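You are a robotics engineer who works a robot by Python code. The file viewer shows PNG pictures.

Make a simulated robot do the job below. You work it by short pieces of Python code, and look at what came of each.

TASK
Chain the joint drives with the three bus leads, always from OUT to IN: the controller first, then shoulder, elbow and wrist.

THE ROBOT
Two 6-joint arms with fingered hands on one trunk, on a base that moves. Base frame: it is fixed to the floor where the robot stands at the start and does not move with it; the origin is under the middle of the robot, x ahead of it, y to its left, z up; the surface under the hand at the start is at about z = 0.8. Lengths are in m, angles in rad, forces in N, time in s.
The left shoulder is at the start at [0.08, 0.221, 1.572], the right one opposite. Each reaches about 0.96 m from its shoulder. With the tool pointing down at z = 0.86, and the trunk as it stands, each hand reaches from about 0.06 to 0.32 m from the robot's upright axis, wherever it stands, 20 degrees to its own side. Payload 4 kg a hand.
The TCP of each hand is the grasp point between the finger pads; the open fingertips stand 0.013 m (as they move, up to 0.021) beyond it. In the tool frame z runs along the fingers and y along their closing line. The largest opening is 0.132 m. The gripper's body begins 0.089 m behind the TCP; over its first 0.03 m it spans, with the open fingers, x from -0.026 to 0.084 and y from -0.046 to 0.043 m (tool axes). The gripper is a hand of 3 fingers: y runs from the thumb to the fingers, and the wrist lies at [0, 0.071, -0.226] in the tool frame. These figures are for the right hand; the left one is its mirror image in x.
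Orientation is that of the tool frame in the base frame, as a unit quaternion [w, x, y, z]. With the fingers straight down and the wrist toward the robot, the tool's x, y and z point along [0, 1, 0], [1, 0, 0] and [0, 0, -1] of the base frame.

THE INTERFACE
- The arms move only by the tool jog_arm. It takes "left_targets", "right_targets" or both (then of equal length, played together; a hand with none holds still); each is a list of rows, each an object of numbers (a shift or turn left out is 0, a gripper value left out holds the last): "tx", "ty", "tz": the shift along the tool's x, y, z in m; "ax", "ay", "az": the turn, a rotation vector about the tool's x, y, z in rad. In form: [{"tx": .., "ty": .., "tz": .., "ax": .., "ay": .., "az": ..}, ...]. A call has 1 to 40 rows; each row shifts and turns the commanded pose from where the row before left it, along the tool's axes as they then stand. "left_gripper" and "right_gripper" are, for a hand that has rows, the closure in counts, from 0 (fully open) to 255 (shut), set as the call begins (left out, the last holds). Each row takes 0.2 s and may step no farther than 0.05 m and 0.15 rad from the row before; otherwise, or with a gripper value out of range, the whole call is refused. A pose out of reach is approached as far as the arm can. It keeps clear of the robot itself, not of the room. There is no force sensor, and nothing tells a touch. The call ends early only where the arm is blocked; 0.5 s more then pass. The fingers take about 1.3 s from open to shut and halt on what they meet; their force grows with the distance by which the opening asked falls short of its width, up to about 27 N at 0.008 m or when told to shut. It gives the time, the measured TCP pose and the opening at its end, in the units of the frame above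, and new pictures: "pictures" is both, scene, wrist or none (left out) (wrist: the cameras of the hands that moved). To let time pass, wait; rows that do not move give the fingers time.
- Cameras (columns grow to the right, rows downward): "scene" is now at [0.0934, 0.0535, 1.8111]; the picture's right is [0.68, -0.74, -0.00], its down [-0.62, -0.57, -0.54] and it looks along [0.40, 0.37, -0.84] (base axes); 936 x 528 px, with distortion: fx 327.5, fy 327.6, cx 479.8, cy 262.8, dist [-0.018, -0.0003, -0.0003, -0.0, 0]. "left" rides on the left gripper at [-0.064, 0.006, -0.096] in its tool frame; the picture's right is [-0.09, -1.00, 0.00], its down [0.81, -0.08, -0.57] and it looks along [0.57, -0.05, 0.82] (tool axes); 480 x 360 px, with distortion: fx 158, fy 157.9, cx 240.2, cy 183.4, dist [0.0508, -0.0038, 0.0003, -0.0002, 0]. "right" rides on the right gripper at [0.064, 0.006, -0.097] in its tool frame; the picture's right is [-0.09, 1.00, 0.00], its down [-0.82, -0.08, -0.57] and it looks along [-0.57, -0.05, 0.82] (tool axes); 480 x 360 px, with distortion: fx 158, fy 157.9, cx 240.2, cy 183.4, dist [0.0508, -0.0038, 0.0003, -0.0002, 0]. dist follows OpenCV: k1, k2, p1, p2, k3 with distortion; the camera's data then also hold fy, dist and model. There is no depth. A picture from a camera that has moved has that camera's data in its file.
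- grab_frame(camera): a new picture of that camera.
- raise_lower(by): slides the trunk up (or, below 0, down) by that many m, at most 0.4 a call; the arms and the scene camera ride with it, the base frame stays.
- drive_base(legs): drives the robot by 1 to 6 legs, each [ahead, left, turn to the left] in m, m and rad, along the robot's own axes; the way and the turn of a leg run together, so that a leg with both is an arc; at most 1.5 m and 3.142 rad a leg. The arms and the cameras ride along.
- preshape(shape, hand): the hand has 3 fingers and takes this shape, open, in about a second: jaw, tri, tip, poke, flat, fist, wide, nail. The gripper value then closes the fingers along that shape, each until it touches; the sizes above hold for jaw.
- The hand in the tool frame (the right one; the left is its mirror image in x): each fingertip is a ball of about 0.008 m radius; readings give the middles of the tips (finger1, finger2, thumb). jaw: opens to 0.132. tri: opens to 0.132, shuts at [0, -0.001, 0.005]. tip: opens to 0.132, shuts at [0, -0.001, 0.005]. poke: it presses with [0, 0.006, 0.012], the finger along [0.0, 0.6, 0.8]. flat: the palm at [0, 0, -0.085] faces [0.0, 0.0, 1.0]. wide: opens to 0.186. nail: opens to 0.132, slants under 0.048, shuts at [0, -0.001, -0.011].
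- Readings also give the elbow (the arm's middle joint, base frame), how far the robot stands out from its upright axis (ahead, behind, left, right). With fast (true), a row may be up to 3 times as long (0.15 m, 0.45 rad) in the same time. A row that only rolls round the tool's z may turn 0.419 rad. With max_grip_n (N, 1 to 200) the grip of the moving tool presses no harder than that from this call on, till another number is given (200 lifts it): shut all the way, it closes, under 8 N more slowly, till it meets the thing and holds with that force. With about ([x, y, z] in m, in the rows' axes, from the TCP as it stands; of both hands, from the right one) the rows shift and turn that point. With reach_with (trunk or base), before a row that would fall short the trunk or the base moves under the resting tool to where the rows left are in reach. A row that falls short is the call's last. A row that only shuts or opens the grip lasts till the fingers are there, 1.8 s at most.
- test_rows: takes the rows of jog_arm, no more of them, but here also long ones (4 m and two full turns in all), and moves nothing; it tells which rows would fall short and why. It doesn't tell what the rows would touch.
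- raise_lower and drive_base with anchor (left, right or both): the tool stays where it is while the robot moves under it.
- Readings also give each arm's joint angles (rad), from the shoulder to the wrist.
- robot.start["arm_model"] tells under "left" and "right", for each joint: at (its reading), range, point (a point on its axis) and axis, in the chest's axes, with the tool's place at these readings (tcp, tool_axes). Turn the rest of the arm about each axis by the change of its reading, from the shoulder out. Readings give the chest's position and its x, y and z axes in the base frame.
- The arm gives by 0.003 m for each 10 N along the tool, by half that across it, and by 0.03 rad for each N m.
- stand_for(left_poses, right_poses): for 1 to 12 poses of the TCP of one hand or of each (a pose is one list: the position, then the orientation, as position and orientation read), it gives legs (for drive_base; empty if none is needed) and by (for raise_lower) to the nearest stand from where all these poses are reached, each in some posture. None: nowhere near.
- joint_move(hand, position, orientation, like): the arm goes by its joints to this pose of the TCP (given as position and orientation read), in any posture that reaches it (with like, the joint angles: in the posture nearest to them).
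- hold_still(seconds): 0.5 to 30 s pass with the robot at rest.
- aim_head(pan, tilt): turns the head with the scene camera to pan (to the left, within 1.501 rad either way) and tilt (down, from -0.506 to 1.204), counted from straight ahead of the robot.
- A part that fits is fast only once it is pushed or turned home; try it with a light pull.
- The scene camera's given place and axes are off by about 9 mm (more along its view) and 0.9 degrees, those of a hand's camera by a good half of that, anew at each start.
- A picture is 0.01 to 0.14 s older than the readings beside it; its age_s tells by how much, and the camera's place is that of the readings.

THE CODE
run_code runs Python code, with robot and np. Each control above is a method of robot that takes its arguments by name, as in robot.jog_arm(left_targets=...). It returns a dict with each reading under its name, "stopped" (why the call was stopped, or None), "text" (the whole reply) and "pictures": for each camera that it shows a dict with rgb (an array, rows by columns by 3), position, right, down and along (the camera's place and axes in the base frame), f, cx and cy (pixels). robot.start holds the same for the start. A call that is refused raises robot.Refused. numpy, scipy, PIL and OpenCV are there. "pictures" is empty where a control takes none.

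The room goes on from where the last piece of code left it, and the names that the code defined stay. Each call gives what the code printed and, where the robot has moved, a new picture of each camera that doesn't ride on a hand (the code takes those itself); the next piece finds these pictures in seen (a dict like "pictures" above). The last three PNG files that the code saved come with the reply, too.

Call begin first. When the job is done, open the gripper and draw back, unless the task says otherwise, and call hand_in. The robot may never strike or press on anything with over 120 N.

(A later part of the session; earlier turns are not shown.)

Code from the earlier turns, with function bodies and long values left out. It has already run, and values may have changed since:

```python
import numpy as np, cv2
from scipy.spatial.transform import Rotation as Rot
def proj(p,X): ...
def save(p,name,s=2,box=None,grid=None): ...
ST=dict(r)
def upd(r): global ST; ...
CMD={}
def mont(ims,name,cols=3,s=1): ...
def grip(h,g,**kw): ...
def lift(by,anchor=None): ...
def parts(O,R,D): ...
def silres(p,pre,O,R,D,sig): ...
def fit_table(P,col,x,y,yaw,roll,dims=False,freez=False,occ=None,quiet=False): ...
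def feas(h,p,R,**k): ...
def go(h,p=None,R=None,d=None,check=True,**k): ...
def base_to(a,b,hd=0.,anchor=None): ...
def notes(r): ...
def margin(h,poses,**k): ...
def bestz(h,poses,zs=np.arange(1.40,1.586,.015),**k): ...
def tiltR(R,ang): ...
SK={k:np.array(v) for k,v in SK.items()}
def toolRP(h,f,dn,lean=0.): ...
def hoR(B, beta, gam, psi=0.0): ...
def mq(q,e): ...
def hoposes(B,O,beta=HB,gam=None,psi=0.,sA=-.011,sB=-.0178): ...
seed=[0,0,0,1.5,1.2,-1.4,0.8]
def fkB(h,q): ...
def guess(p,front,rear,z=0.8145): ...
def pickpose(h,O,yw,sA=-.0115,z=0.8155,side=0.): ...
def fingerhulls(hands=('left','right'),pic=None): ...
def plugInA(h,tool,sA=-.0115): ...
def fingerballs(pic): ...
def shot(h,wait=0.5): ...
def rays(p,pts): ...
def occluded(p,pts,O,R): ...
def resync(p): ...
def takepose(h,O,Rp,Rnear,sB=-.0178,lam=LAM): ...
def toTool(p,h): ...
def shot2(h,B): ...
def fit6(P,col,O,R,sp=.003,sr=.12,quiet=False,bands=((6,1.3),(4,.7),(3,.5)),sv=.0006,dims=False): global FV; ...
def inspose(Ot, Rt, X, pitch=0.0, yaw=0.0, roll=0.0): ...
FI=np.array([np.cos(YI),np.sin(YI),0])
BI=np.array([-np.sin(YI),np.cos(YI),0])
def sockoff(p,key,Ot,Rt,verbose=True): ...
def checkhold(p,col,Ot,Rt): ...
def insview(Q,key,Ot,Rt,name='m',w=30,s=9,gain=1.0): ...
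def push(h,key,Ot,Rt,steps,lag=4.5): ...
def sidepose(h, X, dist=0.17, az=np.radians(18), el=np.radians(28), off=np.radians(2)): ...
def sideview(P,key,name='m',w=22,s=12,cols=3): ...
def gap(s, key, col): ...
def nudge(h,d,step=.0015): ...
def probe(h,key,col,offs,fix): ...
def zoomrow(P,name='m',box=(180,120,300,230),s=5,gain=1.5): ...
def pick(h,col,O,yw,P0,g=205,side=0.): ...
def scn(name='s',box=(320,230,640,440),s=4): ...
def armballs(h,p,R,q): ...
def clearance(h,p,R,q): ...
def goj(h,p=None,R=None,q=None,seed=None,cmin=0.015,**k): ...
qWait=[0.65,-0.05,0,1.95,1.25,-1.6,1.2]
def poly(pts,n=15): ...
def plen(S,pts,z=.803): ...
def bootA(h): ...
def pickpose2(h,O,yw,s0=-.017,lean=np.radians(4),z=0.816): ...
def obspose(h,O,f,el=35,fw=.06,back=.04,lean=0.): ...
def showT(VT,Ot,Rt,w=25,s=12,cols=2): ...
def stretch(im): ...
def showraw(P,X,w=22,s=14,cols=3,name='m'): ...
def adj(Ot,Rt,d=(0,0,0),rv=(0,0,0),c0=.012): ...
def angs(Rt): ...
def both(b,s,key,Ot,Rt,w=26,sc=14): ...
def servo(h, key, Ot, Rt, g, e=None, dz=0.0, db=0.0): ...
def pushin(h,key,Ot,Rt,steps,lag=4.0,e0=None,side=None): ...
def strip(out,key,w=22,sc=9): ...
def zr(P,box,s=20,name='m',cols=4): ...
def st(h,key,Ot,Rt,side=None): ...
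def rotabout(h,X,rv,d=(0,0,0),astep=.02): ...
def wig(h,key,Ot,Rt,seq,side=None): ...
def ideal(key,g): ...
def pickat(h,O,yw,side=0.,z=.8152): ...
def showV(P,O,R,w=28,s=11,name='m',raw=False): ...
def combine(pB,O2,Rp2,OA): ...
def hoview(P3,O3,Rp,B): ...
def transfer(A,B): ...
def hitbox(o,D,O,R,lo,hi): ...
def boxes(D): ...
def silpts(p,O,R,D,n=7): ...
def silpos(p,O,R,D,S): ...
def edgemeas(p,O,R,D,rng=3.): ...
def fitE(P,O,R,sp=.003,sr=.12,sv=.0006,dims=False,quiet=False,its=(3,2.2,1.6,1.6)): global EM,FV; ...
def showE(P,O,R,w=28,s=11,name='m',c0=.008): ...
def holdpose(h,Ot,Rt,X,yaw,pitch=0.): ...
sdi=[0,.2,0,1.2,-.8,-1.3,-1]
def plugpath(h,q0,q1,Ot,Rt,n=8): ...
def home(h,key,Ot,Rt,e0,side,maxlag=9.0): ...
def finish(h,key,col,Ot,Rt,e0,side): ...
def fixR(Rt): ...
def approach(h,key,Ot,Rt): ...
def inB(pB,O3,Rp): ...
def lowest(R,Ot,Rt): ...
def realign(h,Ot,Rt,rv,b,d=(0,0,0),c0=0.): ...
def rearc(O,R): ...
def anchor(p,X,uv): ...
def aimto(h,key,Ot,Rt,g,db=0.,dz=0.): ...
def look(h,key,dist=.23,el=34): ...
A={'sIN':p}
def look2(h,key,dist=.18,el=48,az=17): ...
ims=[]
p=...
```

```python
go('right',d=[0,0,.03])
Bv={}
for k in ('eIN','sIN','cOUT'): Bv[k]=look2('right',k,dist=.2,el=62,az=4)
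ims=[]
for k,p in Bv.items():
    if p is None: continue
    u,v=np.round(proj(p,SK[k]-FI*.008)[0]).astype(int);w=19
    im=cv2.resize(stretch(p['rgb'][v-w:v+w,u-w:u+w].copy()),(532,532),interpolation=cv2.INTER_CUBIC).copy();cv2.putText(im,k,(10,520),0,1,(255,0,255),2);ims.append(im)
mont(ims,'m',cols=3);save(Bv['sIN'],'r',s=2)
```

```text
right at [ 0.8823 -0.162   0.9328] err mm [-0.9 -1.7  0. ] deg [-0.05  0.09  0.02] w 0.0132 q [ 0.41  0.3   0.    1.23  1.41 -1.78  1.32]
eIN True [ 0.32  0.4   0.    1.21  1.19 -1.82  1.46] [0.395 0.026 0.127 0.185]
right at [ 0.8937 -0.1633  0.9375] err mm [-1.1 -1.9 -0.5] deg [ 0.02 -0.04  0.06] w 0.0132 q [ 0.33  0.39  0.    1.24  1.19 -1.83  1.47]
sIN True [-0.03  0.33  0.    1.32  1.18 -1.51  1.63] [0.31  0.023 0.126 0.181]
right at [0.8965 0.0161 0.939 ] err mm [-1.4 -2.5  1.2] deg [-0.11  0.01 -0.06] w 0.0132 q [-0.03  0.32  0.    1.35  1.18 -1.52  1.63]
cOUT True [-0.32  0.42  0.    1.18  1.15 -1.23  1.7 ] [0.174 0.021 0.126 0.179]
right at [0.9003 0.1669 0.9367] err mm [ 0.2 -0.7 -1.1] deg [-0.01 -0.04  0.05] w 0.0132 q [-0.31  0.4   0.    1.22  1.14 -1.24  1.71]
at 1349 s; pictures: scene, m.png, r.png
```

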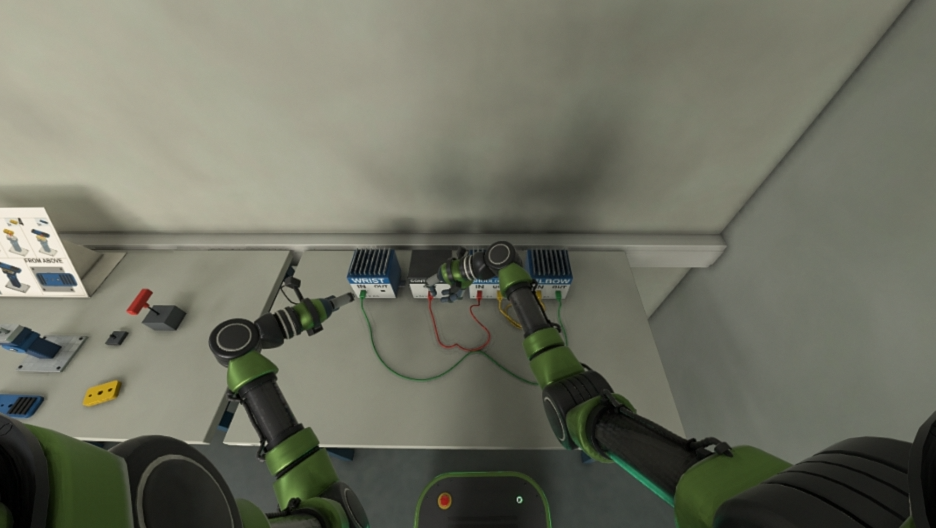

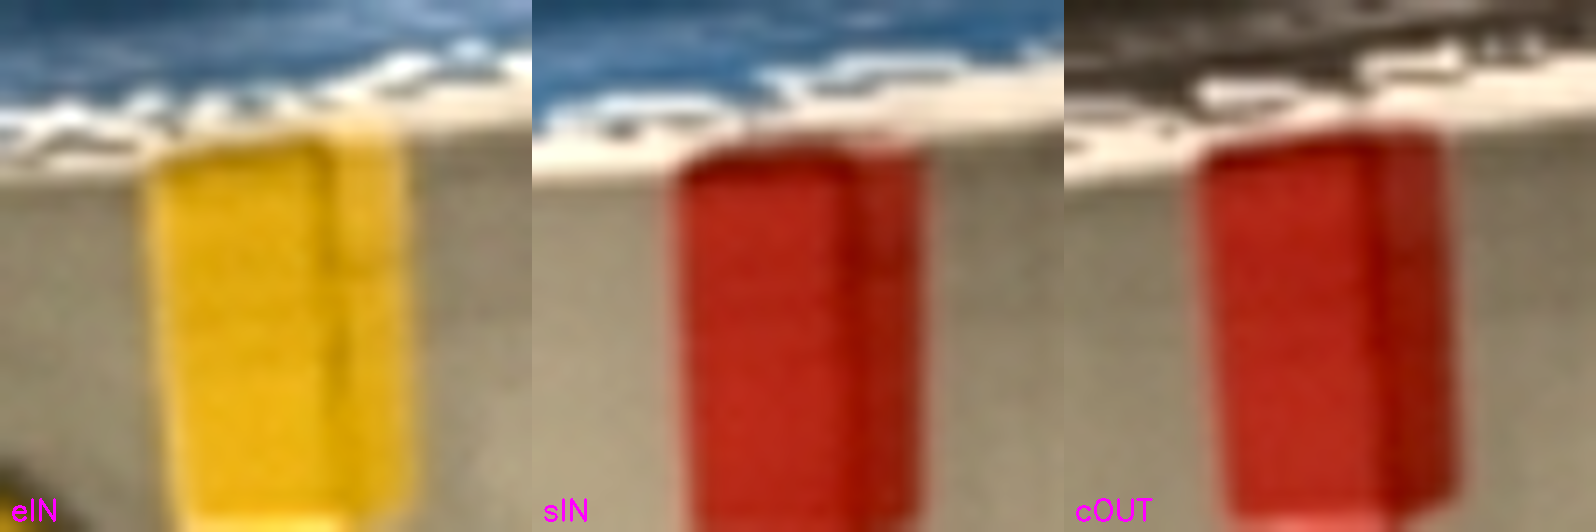

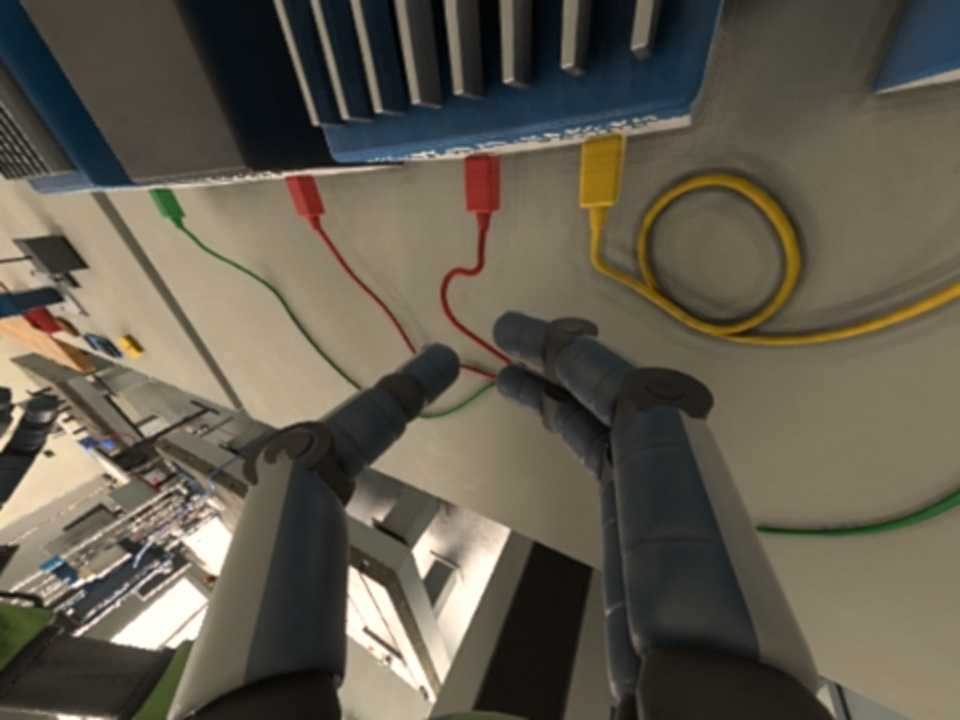

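```python
go('right',d=[-.02,-.2,.03])
Rp=np.array([FI,-BI,[0,0,-1.]]).T;Os=SK['sIN']-FI*.001
pT,RT=takepose('left',Os,Rp,np.diag([1,-1,-1.]),lam=np.radians(26),sB=-.0212)
RT=Rot.from_rotvec([0,0,np.radians(-3)]).as_matrix()@RT
ok,q=feas('left',pT,RT,q0=sdi);print(ok,q.round(2),clearance('left',pT,RT,q).round(3),margin('left',[(pT,RT)],seed=sdi))
ph=pT-RT[:,2]*.11+[-.02,0,.01]
goj('left',ph,RT,seed=sdi,dry=True)
print(np.array([clearance('left',*fkB('left',qq),qq) for qq in np.linspace(np.array(ST['left_joint angles']),feas('left',ph,RT,q0=sdi)[1],25)]).min(0))
```

```text
right at [ 0.878  -0.0345  0.9686] err mm [-2.1 -2.   0.8] deg [ 0.13 -0.07  0.06] w 0.0132 q [ 0.08  0.27  0.    1.5   1.2  -1.66  1.69]
True [-0.54  0.46  0.    0.97 -0.79 -1.45 -0.83] [-0.039 -0.015  0.038  0.195] 0.26926294352109553
 clearance (arm,boxes,top,wall) [0.018 0.009 0.13  0.216] start [0.339 0.128 0.204 0.313]
path [[0.831, 0.391, 1.023], [0.869, 0.365, 0.992], [0.901, 0.321, 0.975], [0.921, 0.262, 0.963], [0.925, 0.196, 0.954], [0.913, 0.135, 0.947], [0.889, 0.085, 0.95]] q [-0.6   0.26  0.    1.59 -0.81 -1.78 -1.09]
[0.0176 0.0091 0.1295 0.2158]
at 1351 s; pictures: scene
```

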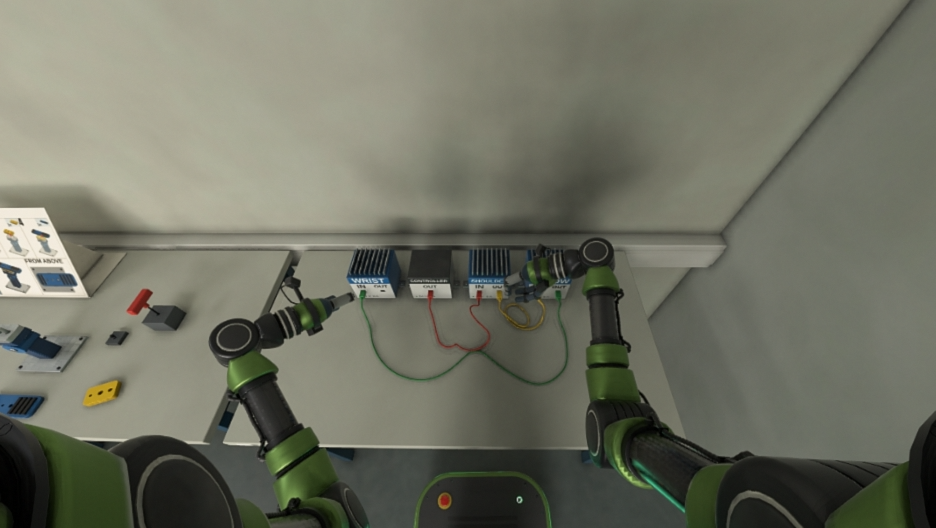

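```python
go('right',d=[-.03,-.03,.02]);goj('right',q=qWait)
base_to(.305,-.06,0.)
goj('left',ph+[-.07,.02,.02],RT,seed=sdi)
go('left',pT-RT[:,2]*.04,RT)
ps=sidepose('right',SK['sIN'],dist=.23,az=np.radians(13),el=np.radians(28));ok,q=feas('right',*ps,q0=seed);print(ok,q.round(2),clearance('right',*ps,q).round(3))
goj('right',ps[0]+[-.01,-.06,.05],ps[1],seed=seed)
b=shot('left')
O7,R7=fitE([b],Os,Rp,sp=[.0005,.0015,.0015],sr=.03,sv=.0001);print(O7,O7-SK['sIN'])
showE([b],O7,R7,w=30,s=12);save(b,'r',s=2)
```

```text
right at [ 0.8499 -0.0648  0.9884] err mm [-0.3 -2.4  0.6] deg [-0.   -0.15  0.04] w 0.0132 q [ 0.15  0.21  0.    1.64  1.22 -1.75  1.74]
 clearance (arm,boxes,top,wall) [0.323 0.089 0.179 0.236] start [0.34  0.095 0.179 0.234]
right at [ 0.8287 -0.2808  1.0214] err [-2.  -0.6 -0.4] [0.19 0.18 0.13] w 0.0132 q [ 0.66 -0.06  0.    1.96  1.26 -1.61  1.2 ]
base [ 0.3071 -0.0638 -0.0003]
 clearance (arm,boxes,top,wall) [0.296 0.068 0.156 0.262] start [0.321 0.126 0.205 0.311]
left at [0.8033 0.0828 0.9779] err [-0.4 -1.3  0.4] [ 0.2   0.41 -0.03] w 0.0276 q [-0.4  -0.07  0.    2.06 -0.79 -1.74 -1.33]
left at [0.923  0.0594 0.8862] err mm [-1.1 -0.3  1.5] deg [0.18 0.42 0.08] w 0.0276 q [-0.35  0.21  0.    1.45 -0.76 -1.48 -1.13]
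True [-0.04  0.26  0.    0.97  1.84 -1.44  1.08] [0.024 0.017 0.077 0.222]
 clearance (arm,boxes,top,wall) [0.066 0.057 0.127 0.232] start [0.284 0.209 0.203 0.312]
right at [ 0.8663 -0.1018  0.96  ] err [ 0.1 -0.5  1.2] [-0.07  0.12 -0.13] w 0.0133 q [ 0.1   0.16  0.    1.27  1.79 -1.52  1.3 ]
fitE d [ 0.2 -0.3 -0.6] rot [-0.  -1.2  2.9] sd [0.5 0.2 0.5] [1.2 1.  0.5] views [[0.0, 0.0, 0.0, -0.2]] n [55] rms 0.60 
[0.9649 0.0567 0.8449] [-0.0009 -0.0003  0.0004]
at 1368 s; pictures: scene, m.png, r.png
```

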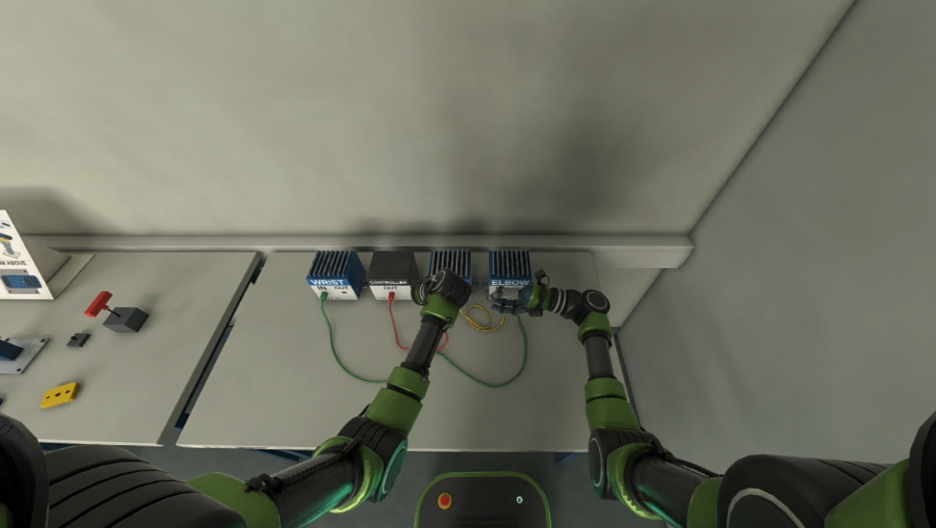

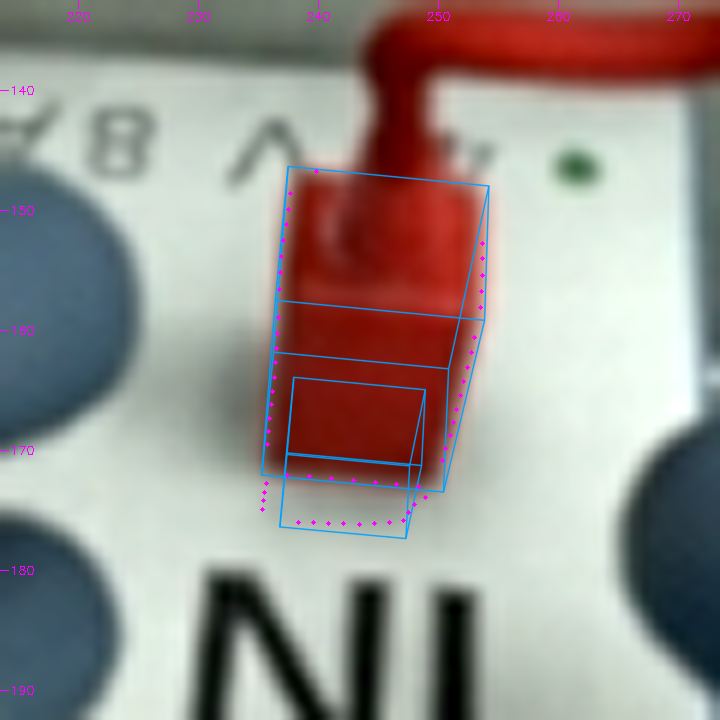

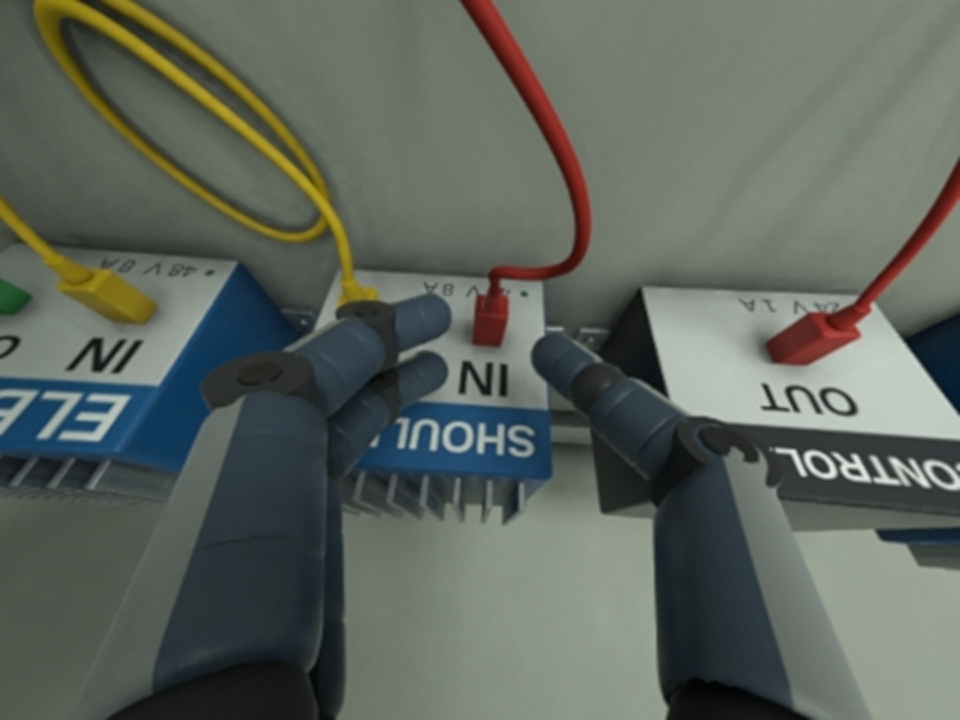

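```python
resync(b)
Os=np.array([.9649,.0570,.8448])
pT,RT=takepose('left',Os,Rp,np.diag([1,-1,-1.]),lam=np.radians(26),sB=-.0212)
RT=Rot.from_rotvec([0,0,np.radians(-5)]).as_matrix()@RT
go('left',pT-RT[:,2]*.015,RT,step=.008)
c=clearance('right',*ps,q);print(c.round(3));assert c[0]>.012
go('right',*ps)
b,s=shot2('right','left');resync(b)
go('left',pT,RT,step=.004)
b,s=shot2('right','left');Ot,Rt=inB(b,Os,Rp)
hoview([b,s],Os,Rp,'left')
```

```text
left at [0.9364 0.0575 0.8625] err mm [ 1.3 -0.8  0. ] deg [-0.31 -0.27 -0.12] w 0.0276 q [-0.33  0.24  0.    1.35 -0.76 -1.38 -1.11]
[0.025 0.017 0.077 0.222]
right at [ 0.8752 -0.0441  0.91  ] err mm [-0.9 -2.8  1.2] deg [ 0.07  0.04 -0.28] w 0.0133 q [-0.03  0.24  0.    1.    1.84 -1.44  1.09]
left at [0.9417 0.0579 0.8495] err mm [0.1 0.8 0.5] deg [ 0.18 -0.28 -0.13] w 0.0276 q [-0.33  0.26  0.    1.29 -0.77 -1.35 -1.08]
[ 0.0193 -0.0021  0.0143] lean 25.9 yaw -6.6 roll 3.9 axis z at x=0: 0.0049
at 1373 s; pictures: scene, m.png
```

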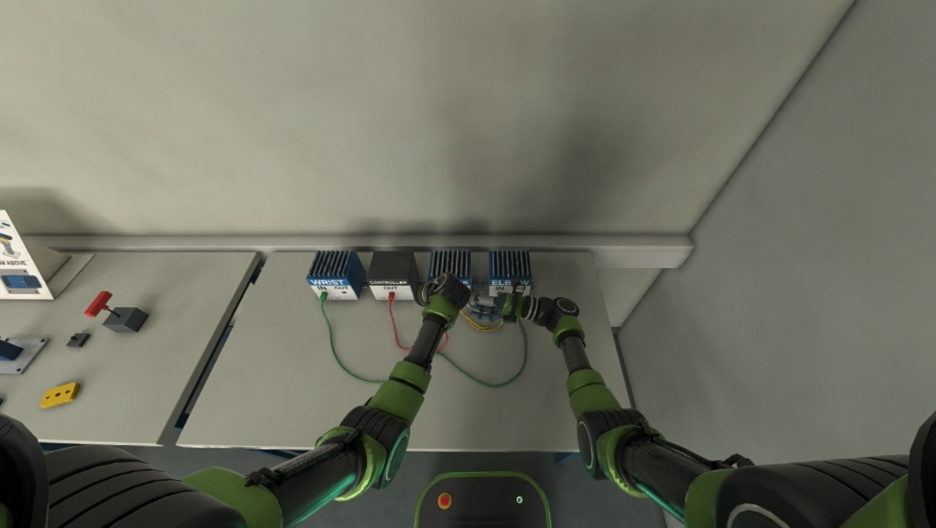

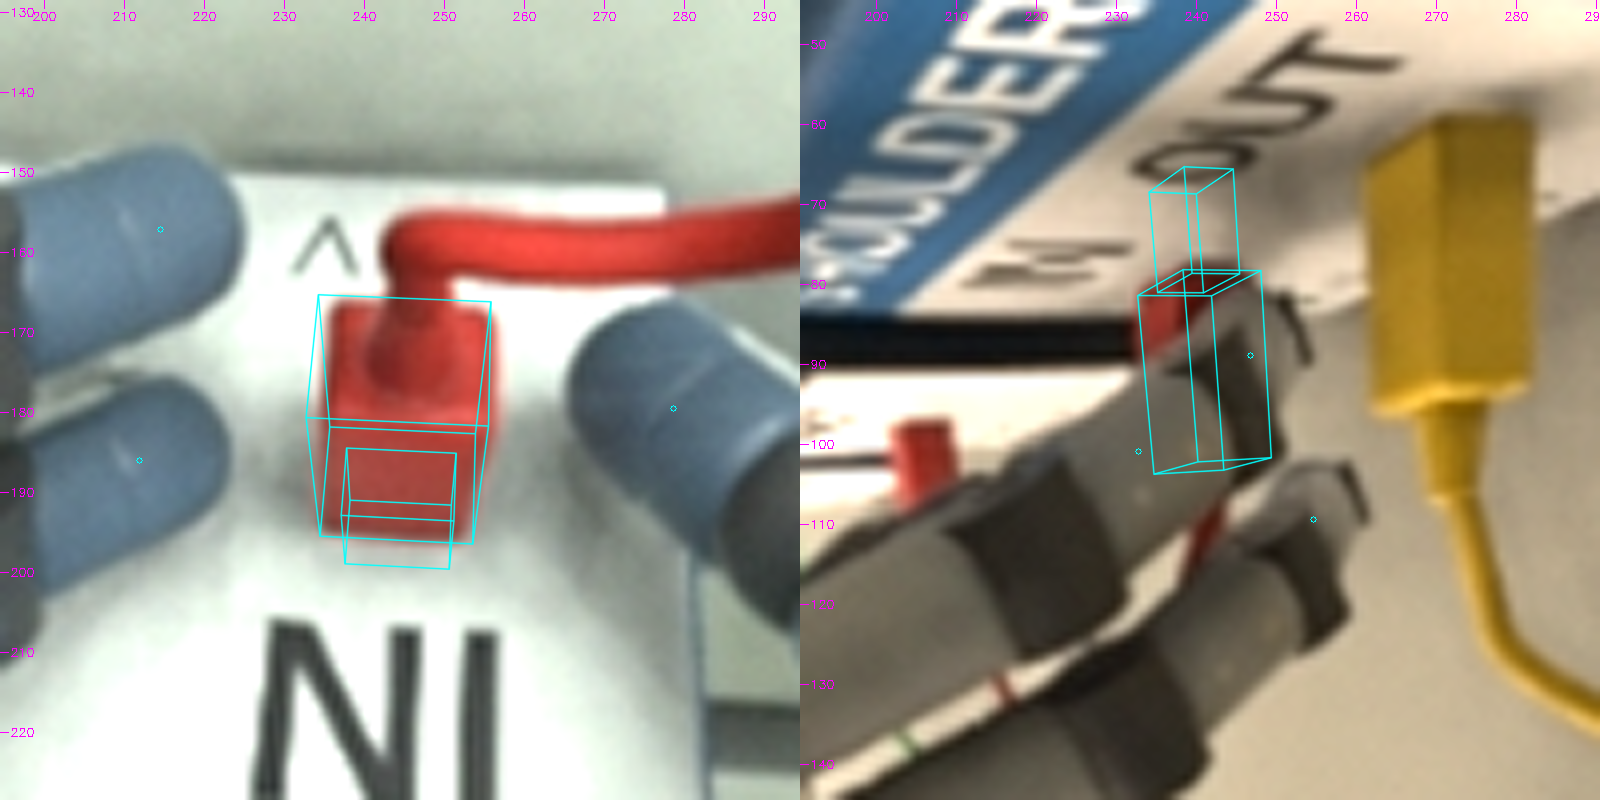

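```python
nudge('left',BI*.0013)
b=shot('left');e0=b['tool'][0]-CMD['left'][0];Ot,Rt=inB(b,Os,Rp)
o0=[st('left','sIN',Ot,Rt,s)]
grip('left',215);grip('left',255,max_grip_n=12);o0.append(st('left','sIN',Ot,Rt,s))
grip('left',255,max_grip_n=200)
out,_=pushin('left','sIN',Ot,Rt,[1.5,1.5,1.5,1.5,1.5],side=s,lag=5.,e0=e0);out=o0+out
zr([o[1] for o in out],(222,66,257,101),s=11,name='m',cols=4)
zr([o[0] for o in out],(225,175,260,210),s=11,name='r',cols=4)
```

```text
[ 0.0198 -0.0012  0.0148] lean 25.9 yaw -6.6 roll 4.0 axis z at x=0: 0.0051
front at (f,b,z) [-0.9 -0.   0.3] lag [-1.   0.4  0.3] tips y [ 21.8  23.6 -24.8]
left grip 215 w 0.0195 [[-0.0118, 0.0185, 0.005], [0.0119, 0.0171, 0.0054], [-0.0001, -0.0197, 0.0045]]
left grip 255 w 0.0091 [[-0.012, 0.0108, 0.0054], [0.0119, 0.0155, 0.0055], [-0.0001, -0.012, 0.004]]
front at (f,b,z) [-0.9  0.1  0.1] lag [-0.9  0.5  0.1] tips y [ 10.8  15.5 -12. ]
left grip 255 w 0.0091 [[-0.0114, 0.0099, 0.0051], [0.0122, 0.0156, 0.0046], [0.0, -0.0096, 0.0031]]
cmd gap -0.6 meas gap 0.5 lag [-1.1  0.2 -0.4] deg [ 0.2 -0.3 -0.1] tips y [ 9.9 15.6 -9.6]
cmd gap -2.1 meas gap -0.1 lag [-1.9 -0.1 -0.7] deg [ 0.3  0.1 -0.1] tips y [ 9.9 15.6 -9.6]
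cmd gap -3.6 meas gap -0.6 lag [-2.9  0.7 -1.3] deg [ 0.2  0.1 -0.3] tips y [ 9.9 15.6 -9.6]
cmd gap -5.1 meas gap -0.0 lag [-5.1  0.4 -0.4] deg [ 0.3  0.3 -0.1] tips y [ 9.9 15.6 -9.6]
at 1382 s; pictures: scene, m.png, r.png
```

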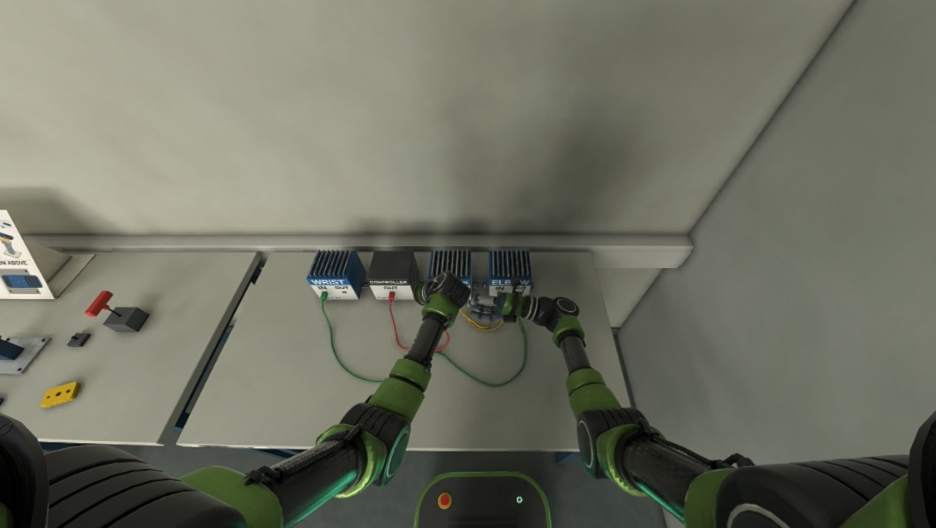

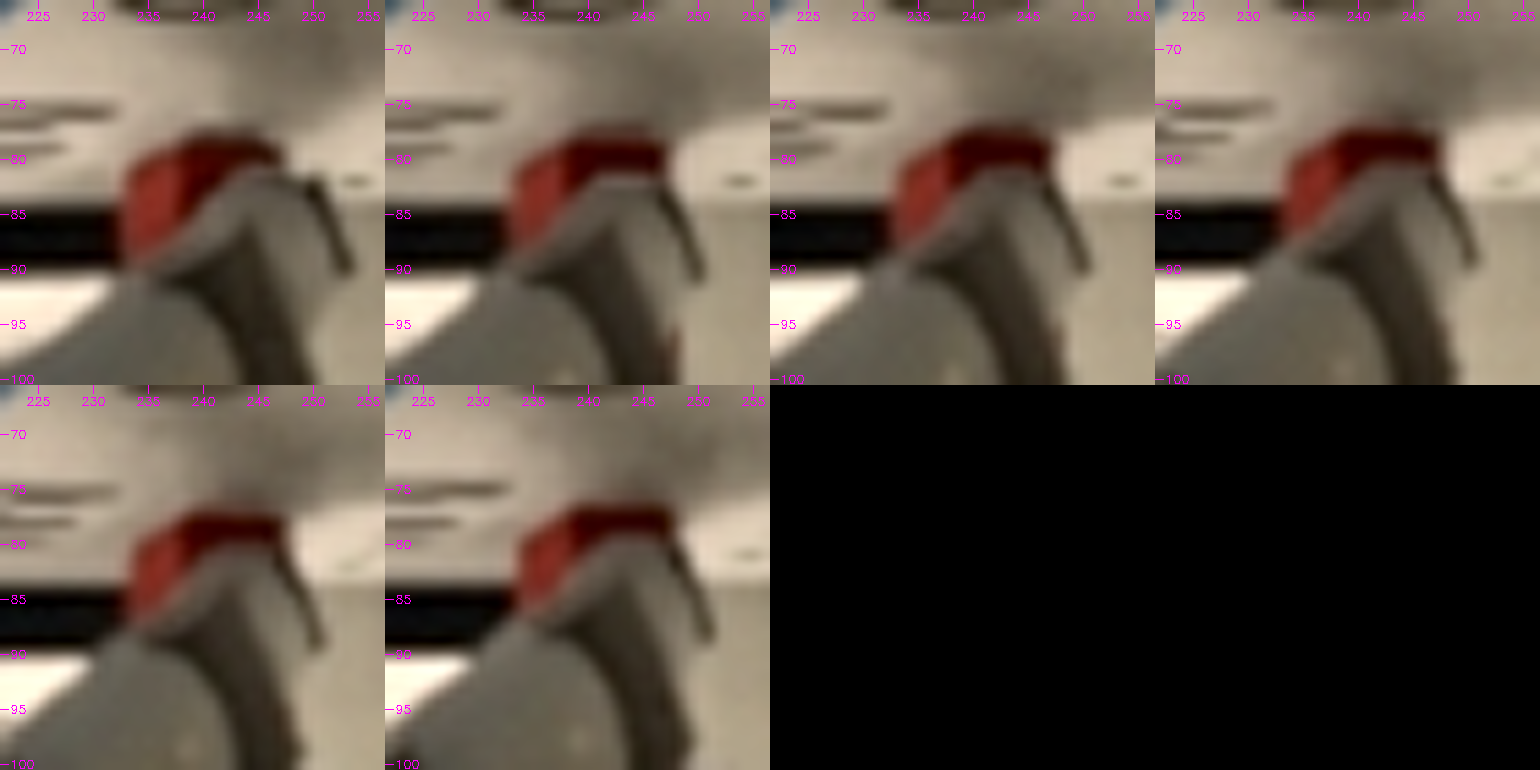

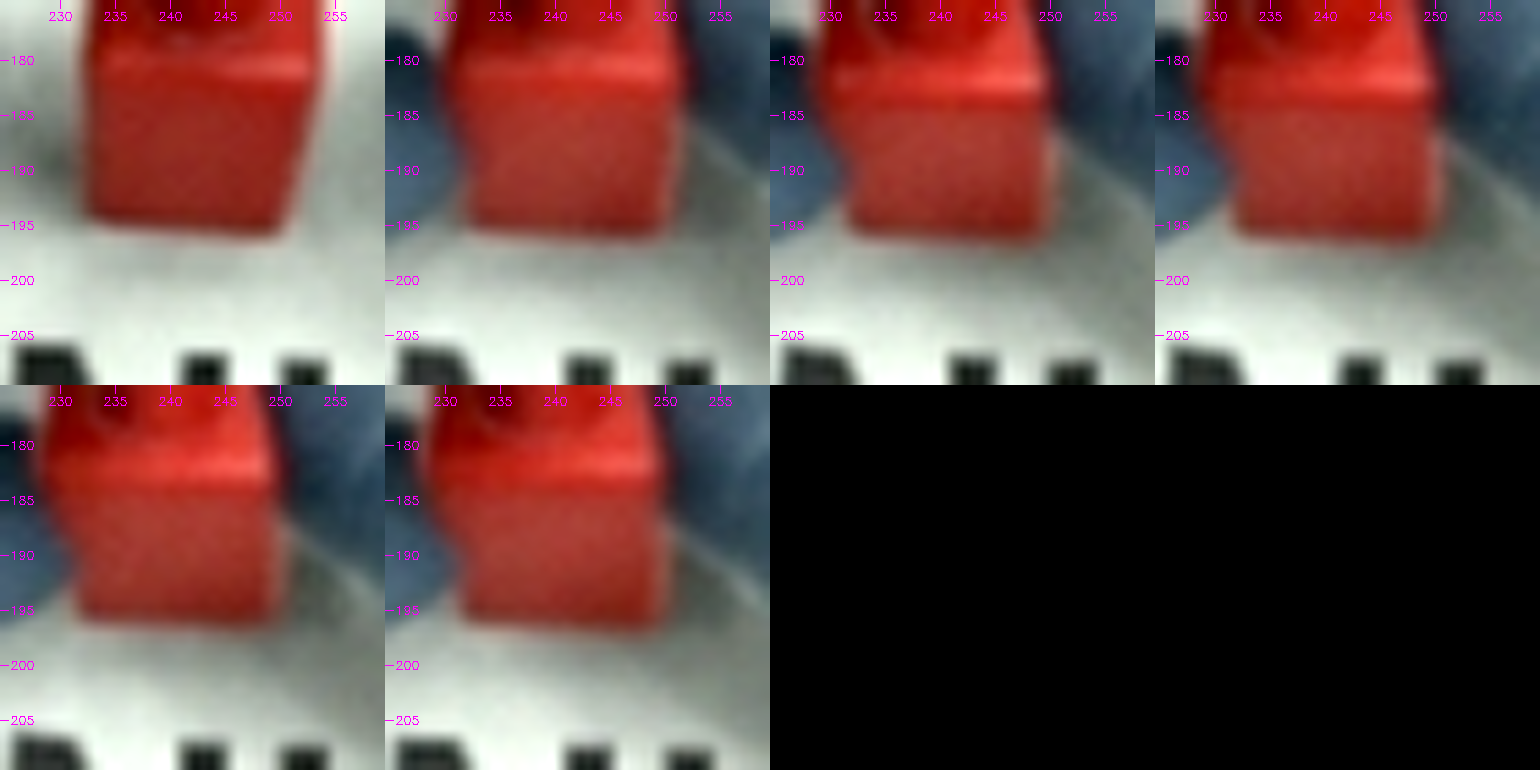

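```python
out=wig('left','sIN',Ot,Rt,[('y',-2)],s)
o2,_=pushin('left','sIN',Ot,Rt,[1.2],side=s,lag=7.5,e0=e0);out+=o2
p=shot('left',0);l=p['tool'][0]-CMD['left'][0]-e0;nudge('left',l*[.75,.5,.5]);out.append(st('left','sIN',Ot,Rt,s))
grip('left',215);grip('left',198)
R=CMD['left'][1];go('left',d=-R[:,2]*.035,step=.008)
b,s=shot2('right','left');print('gap',gap(s,'sIN','r'));showraw([s,b],SK['sIN']-FI*.016,w=26,s=14)
zr([o[1] for o in out]+[s],(222,66,257,101),s=11,name='r',cols=4)
```

```text
y -2 front at (f,b,z) [ 1.9  0.4 -0.4] lag [-4.1  1.  -0.1] tips y [ 9.9 15.6 -9.6]
cmd gap -6.2 meas gap -1.9 lag [-4.3  0.6 -0.4] deg [0.5 0.4 0.1] tips y [ 9.9 15.6 -9.6]
front at (f,b,z) [1.6 0.5 0.1] lag [-2.3  0.7  0.6] tips y [ 9.9 15.6 -9.6]
left grip 215 w 0.0209 [[-0.0118, 0.0188, 0.0047], [0.0123, 0.0188, 0.0047], [0.0005, -0.0197, 0.0042]]
left grip 198 w 0.028 [[-0.0122, 0.0226, 0.005], [0.0119, 0.0223, 0.0048], [0.0, -0.0238, 0.0043]]
left at [0.929  0.0624 0.8791] err mm [-1.6 -0.  -1.2] deg [0.33 0.2  0.21] w 0.0287 q [-0.32  0.21  0.    1.44 -0.75 -1.4  -1.19]
gap -0.6
at 1390 s; pictures: scene, m.png, r.png
```

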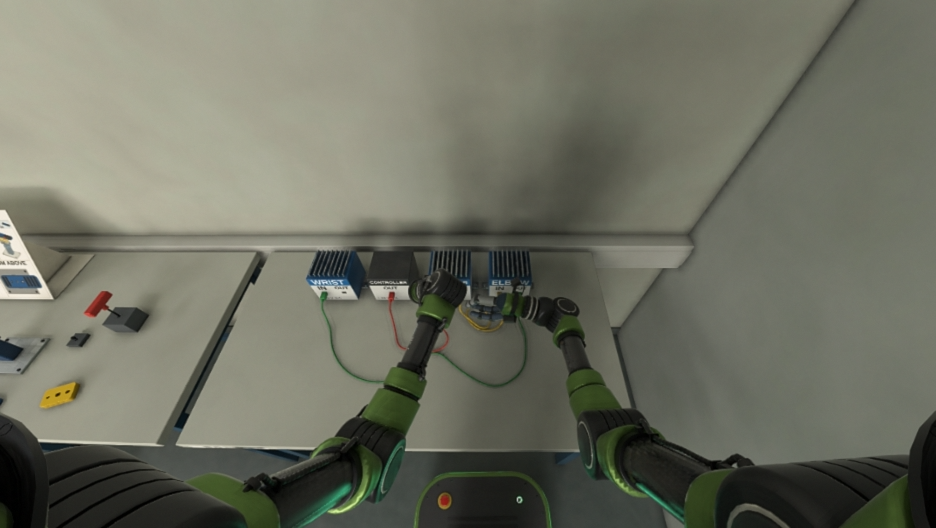

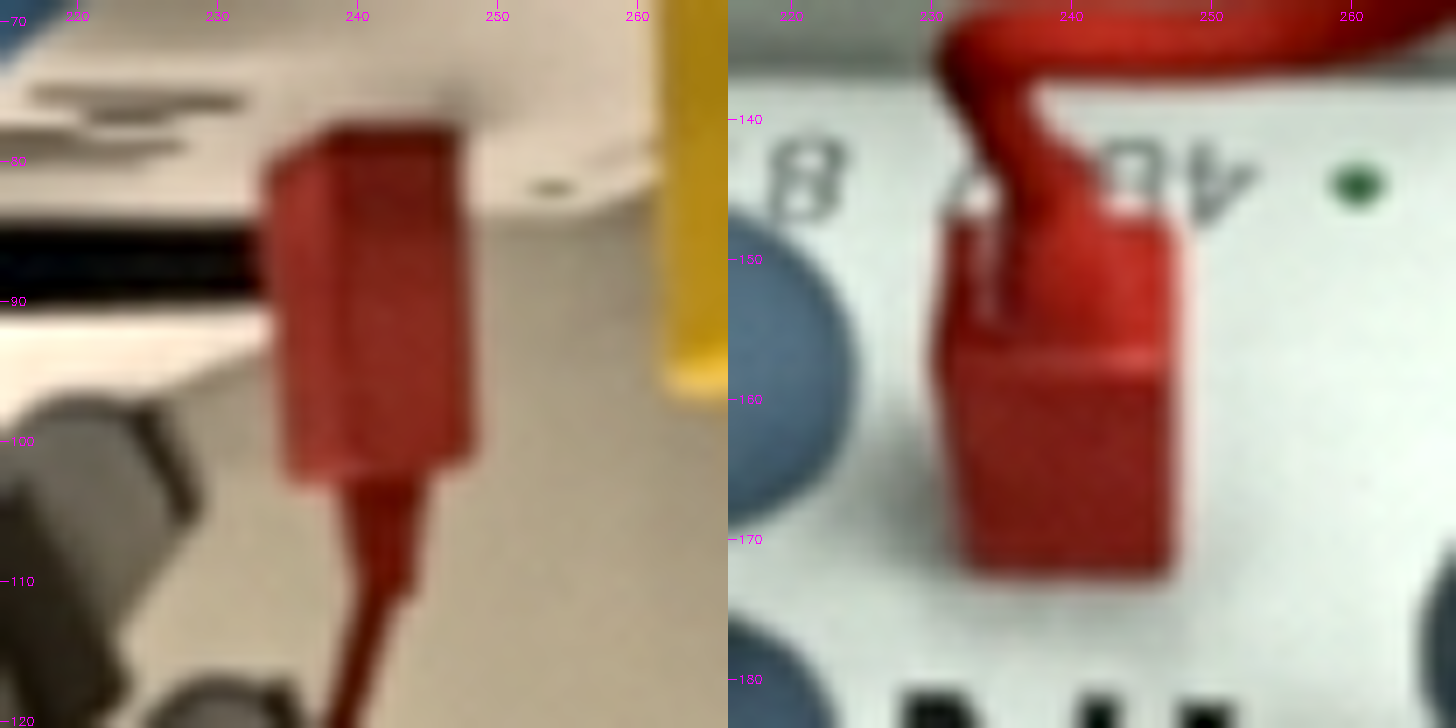

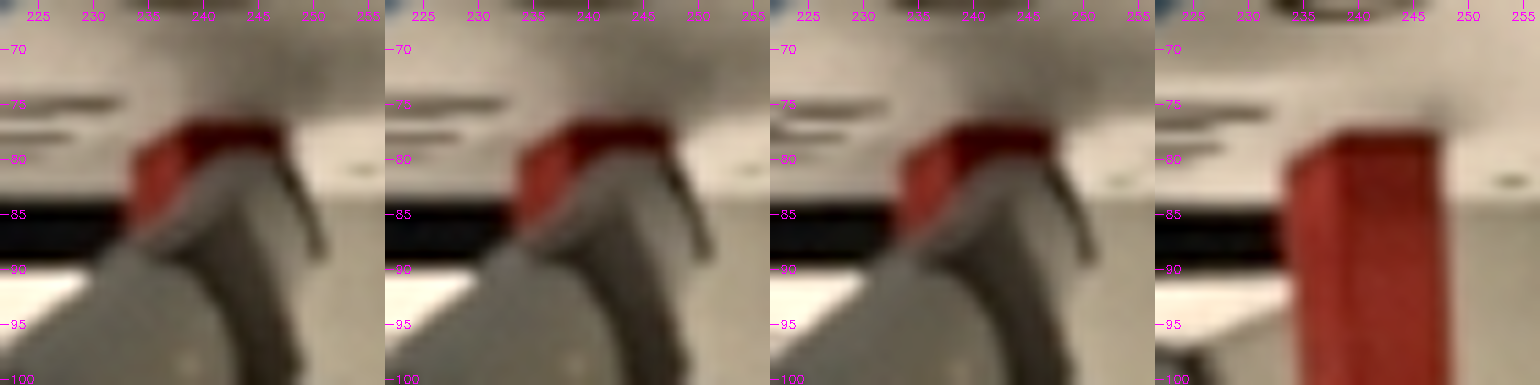

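```python
R=CMD['left'][1];go('left',d=-R[:,2]*.06+[0,.02,0])
go('left',d=[-.06,.03,.04])
upd(robot.hold_still(seconds=8))
s2=shot('right');print('gap',gap(s,'sIN','r'),gap(s2,'sIN','r'))
zr([s,s2],(222,60,285,115),s=11,name='r',cols=2)
go('right',d=[-.03,-.06,.06])
goj('right',q=qWait);goj('left',q=qWait)
lift(1.55-ST['chest position'][2])
base_to(.15,.10,0.)
grip('left',0);grip('right',0)
upd(robot.hold_still(seconds=2))
S=scn(box=(340,225,640,385),s=5)
```

```text
left at [0.9038 0.0893 0.9359] err mm [-1.1  1.2  1.7] deg [0.31 0.2  0.32] w 0.0287 q [-0.28  0.13  0.    1.7  -0.73 -1.51 -1.34]
left at [0.8437 0.1192 0.9731] err mm [-1.1  1.2 -1.1] deg [0.31 0.2  0.32] w 0.0287 q [-0.25 -0.02  0.    1.99 -0.72 -1.6  -1.46]
gap -0.6 -0.6
right at [ 0.8456 -0.1014  0.9703] err mm [-0.6 -0.1  1.5] deg [-0.08  0.08 -0.29] w 0.0133 q [ 0.11  0.09  0.    1.38  1.78 -1.51  1.35]
 clearance (arm,boxes,top,wall) [0.158 0.08  0.142 0.257] start [0.147 0.084 0.14  0.257]
right at [ 0.8333 -0.3987  1.0247] err [ 0.9 -0.4  2.2] [ 0.15 -0.12 -0.03] w 0.0133 q [ 0.66 -0.06  0.    1.96  1.26 -1.61  1.2 ]
 clearance (arm,boxes,top,wall) [0.306 0.056 0.159 0.242] start [0.304 0.095 0.166 0.296]
left at [0.8329 0.2713 1.0243] err [-0.7 -0.9  0.8] [ 0.23 -0.12 -0.04] w 0.0285 q [ 0.65 -0.06  0.    1.97  1.25 -1.61  1.2 ]
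chest z 1.5487 left [0.8334 0.2718 1.1177] right [ 0.8332 -0.3975  1.1176]
base [0.1523 0.1043 0.0017]
left grip 0 w 0.1314 [[-0.012, 0.0741, 0.0048], [0.0129, 0.0739, 0.0049], [0.0, -0.0744, 0.0042]]
right grip 0 w 0.1309 [[0.0116, 0.0743, 0.005], [-0.012, 0.0743, 0.0046], [-0.0003, -0.075, 0.0046]]
at 1421 s; pictures: scene, r.png, s.png
```

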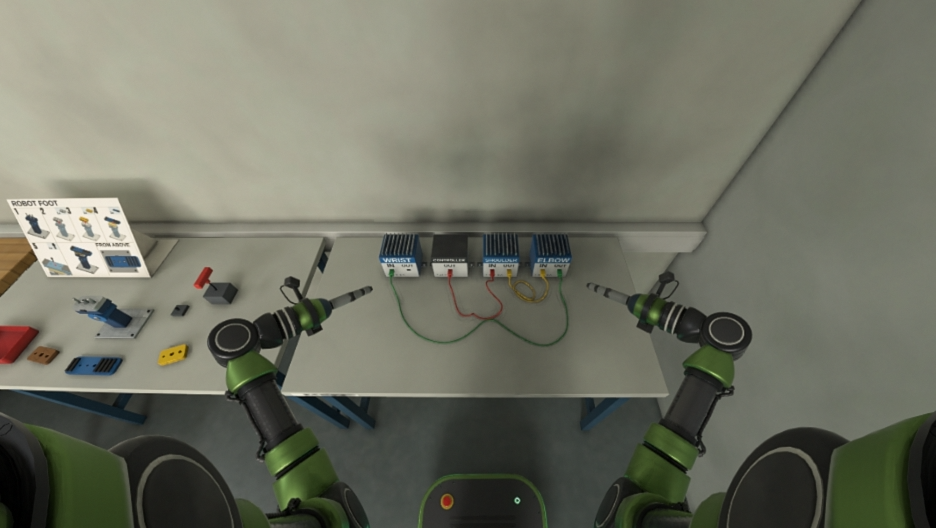

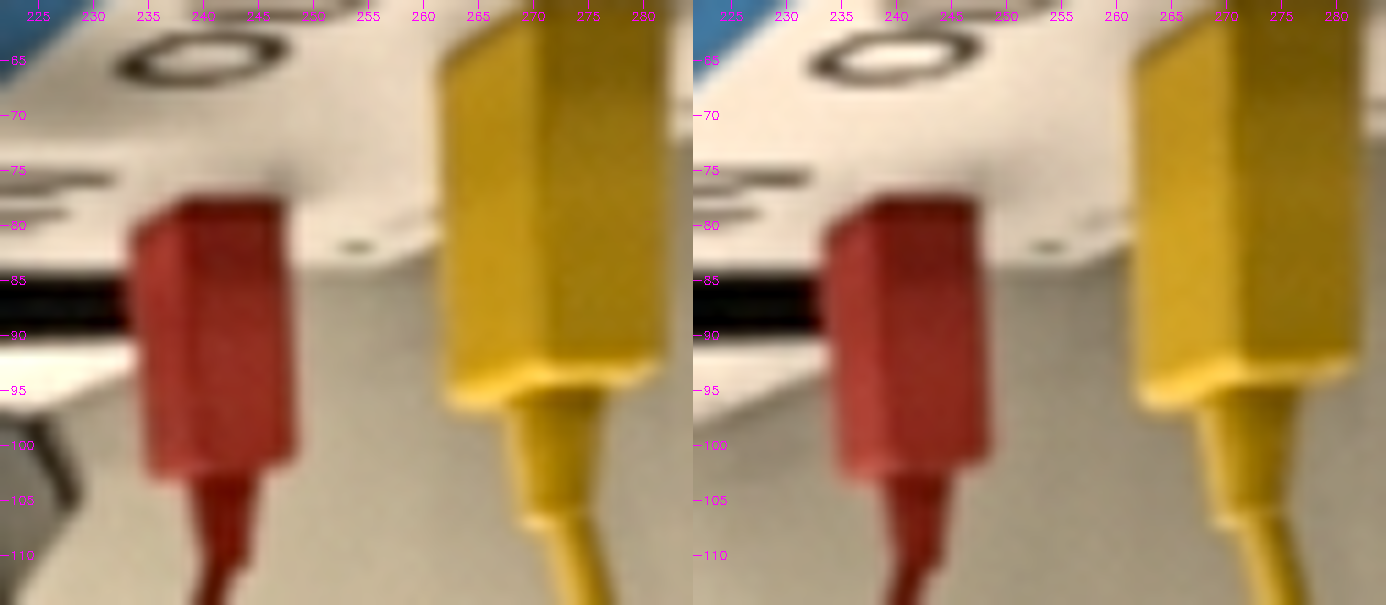

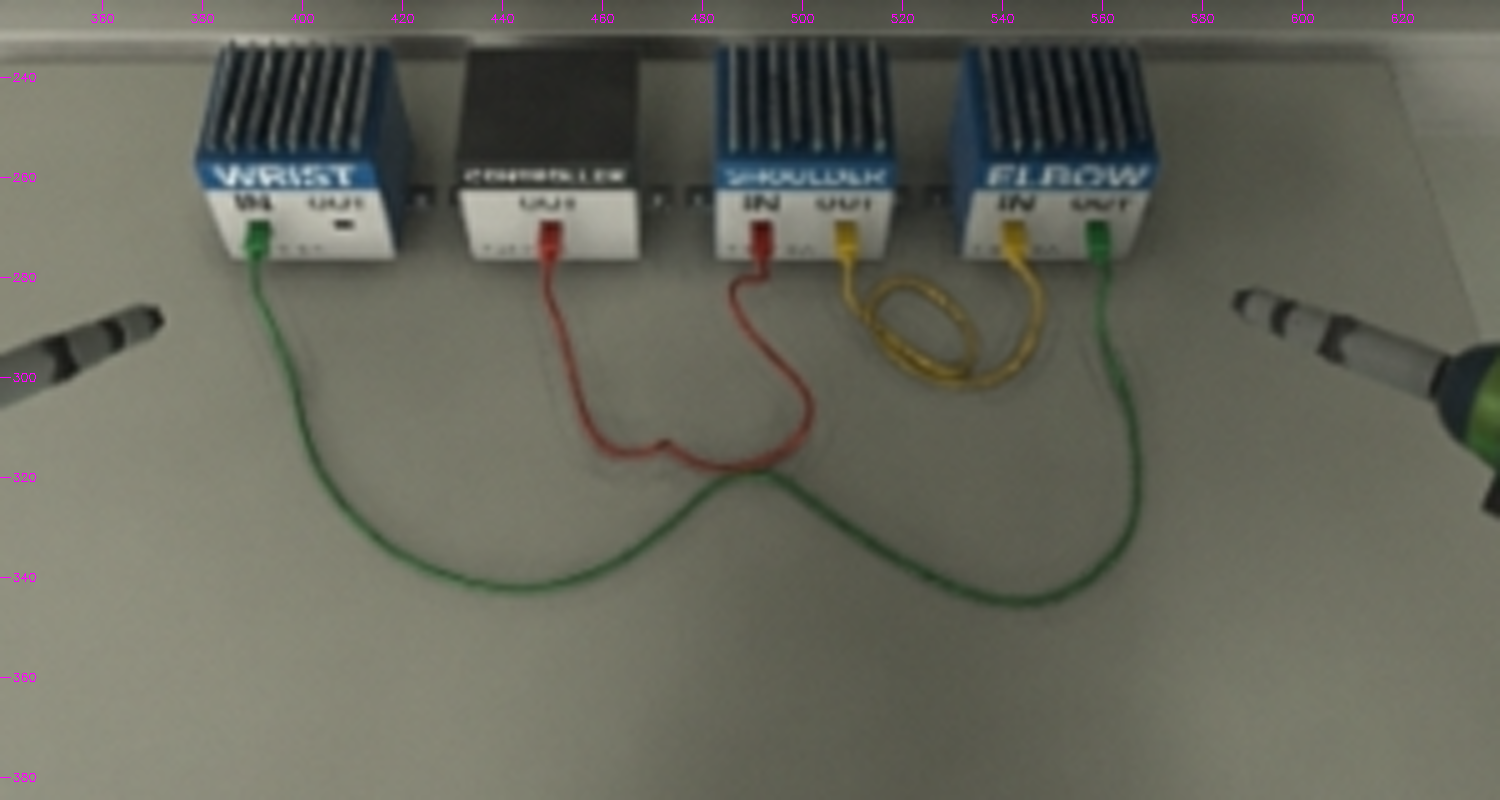

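Request:
hand_in()

```text
Handed in.
```

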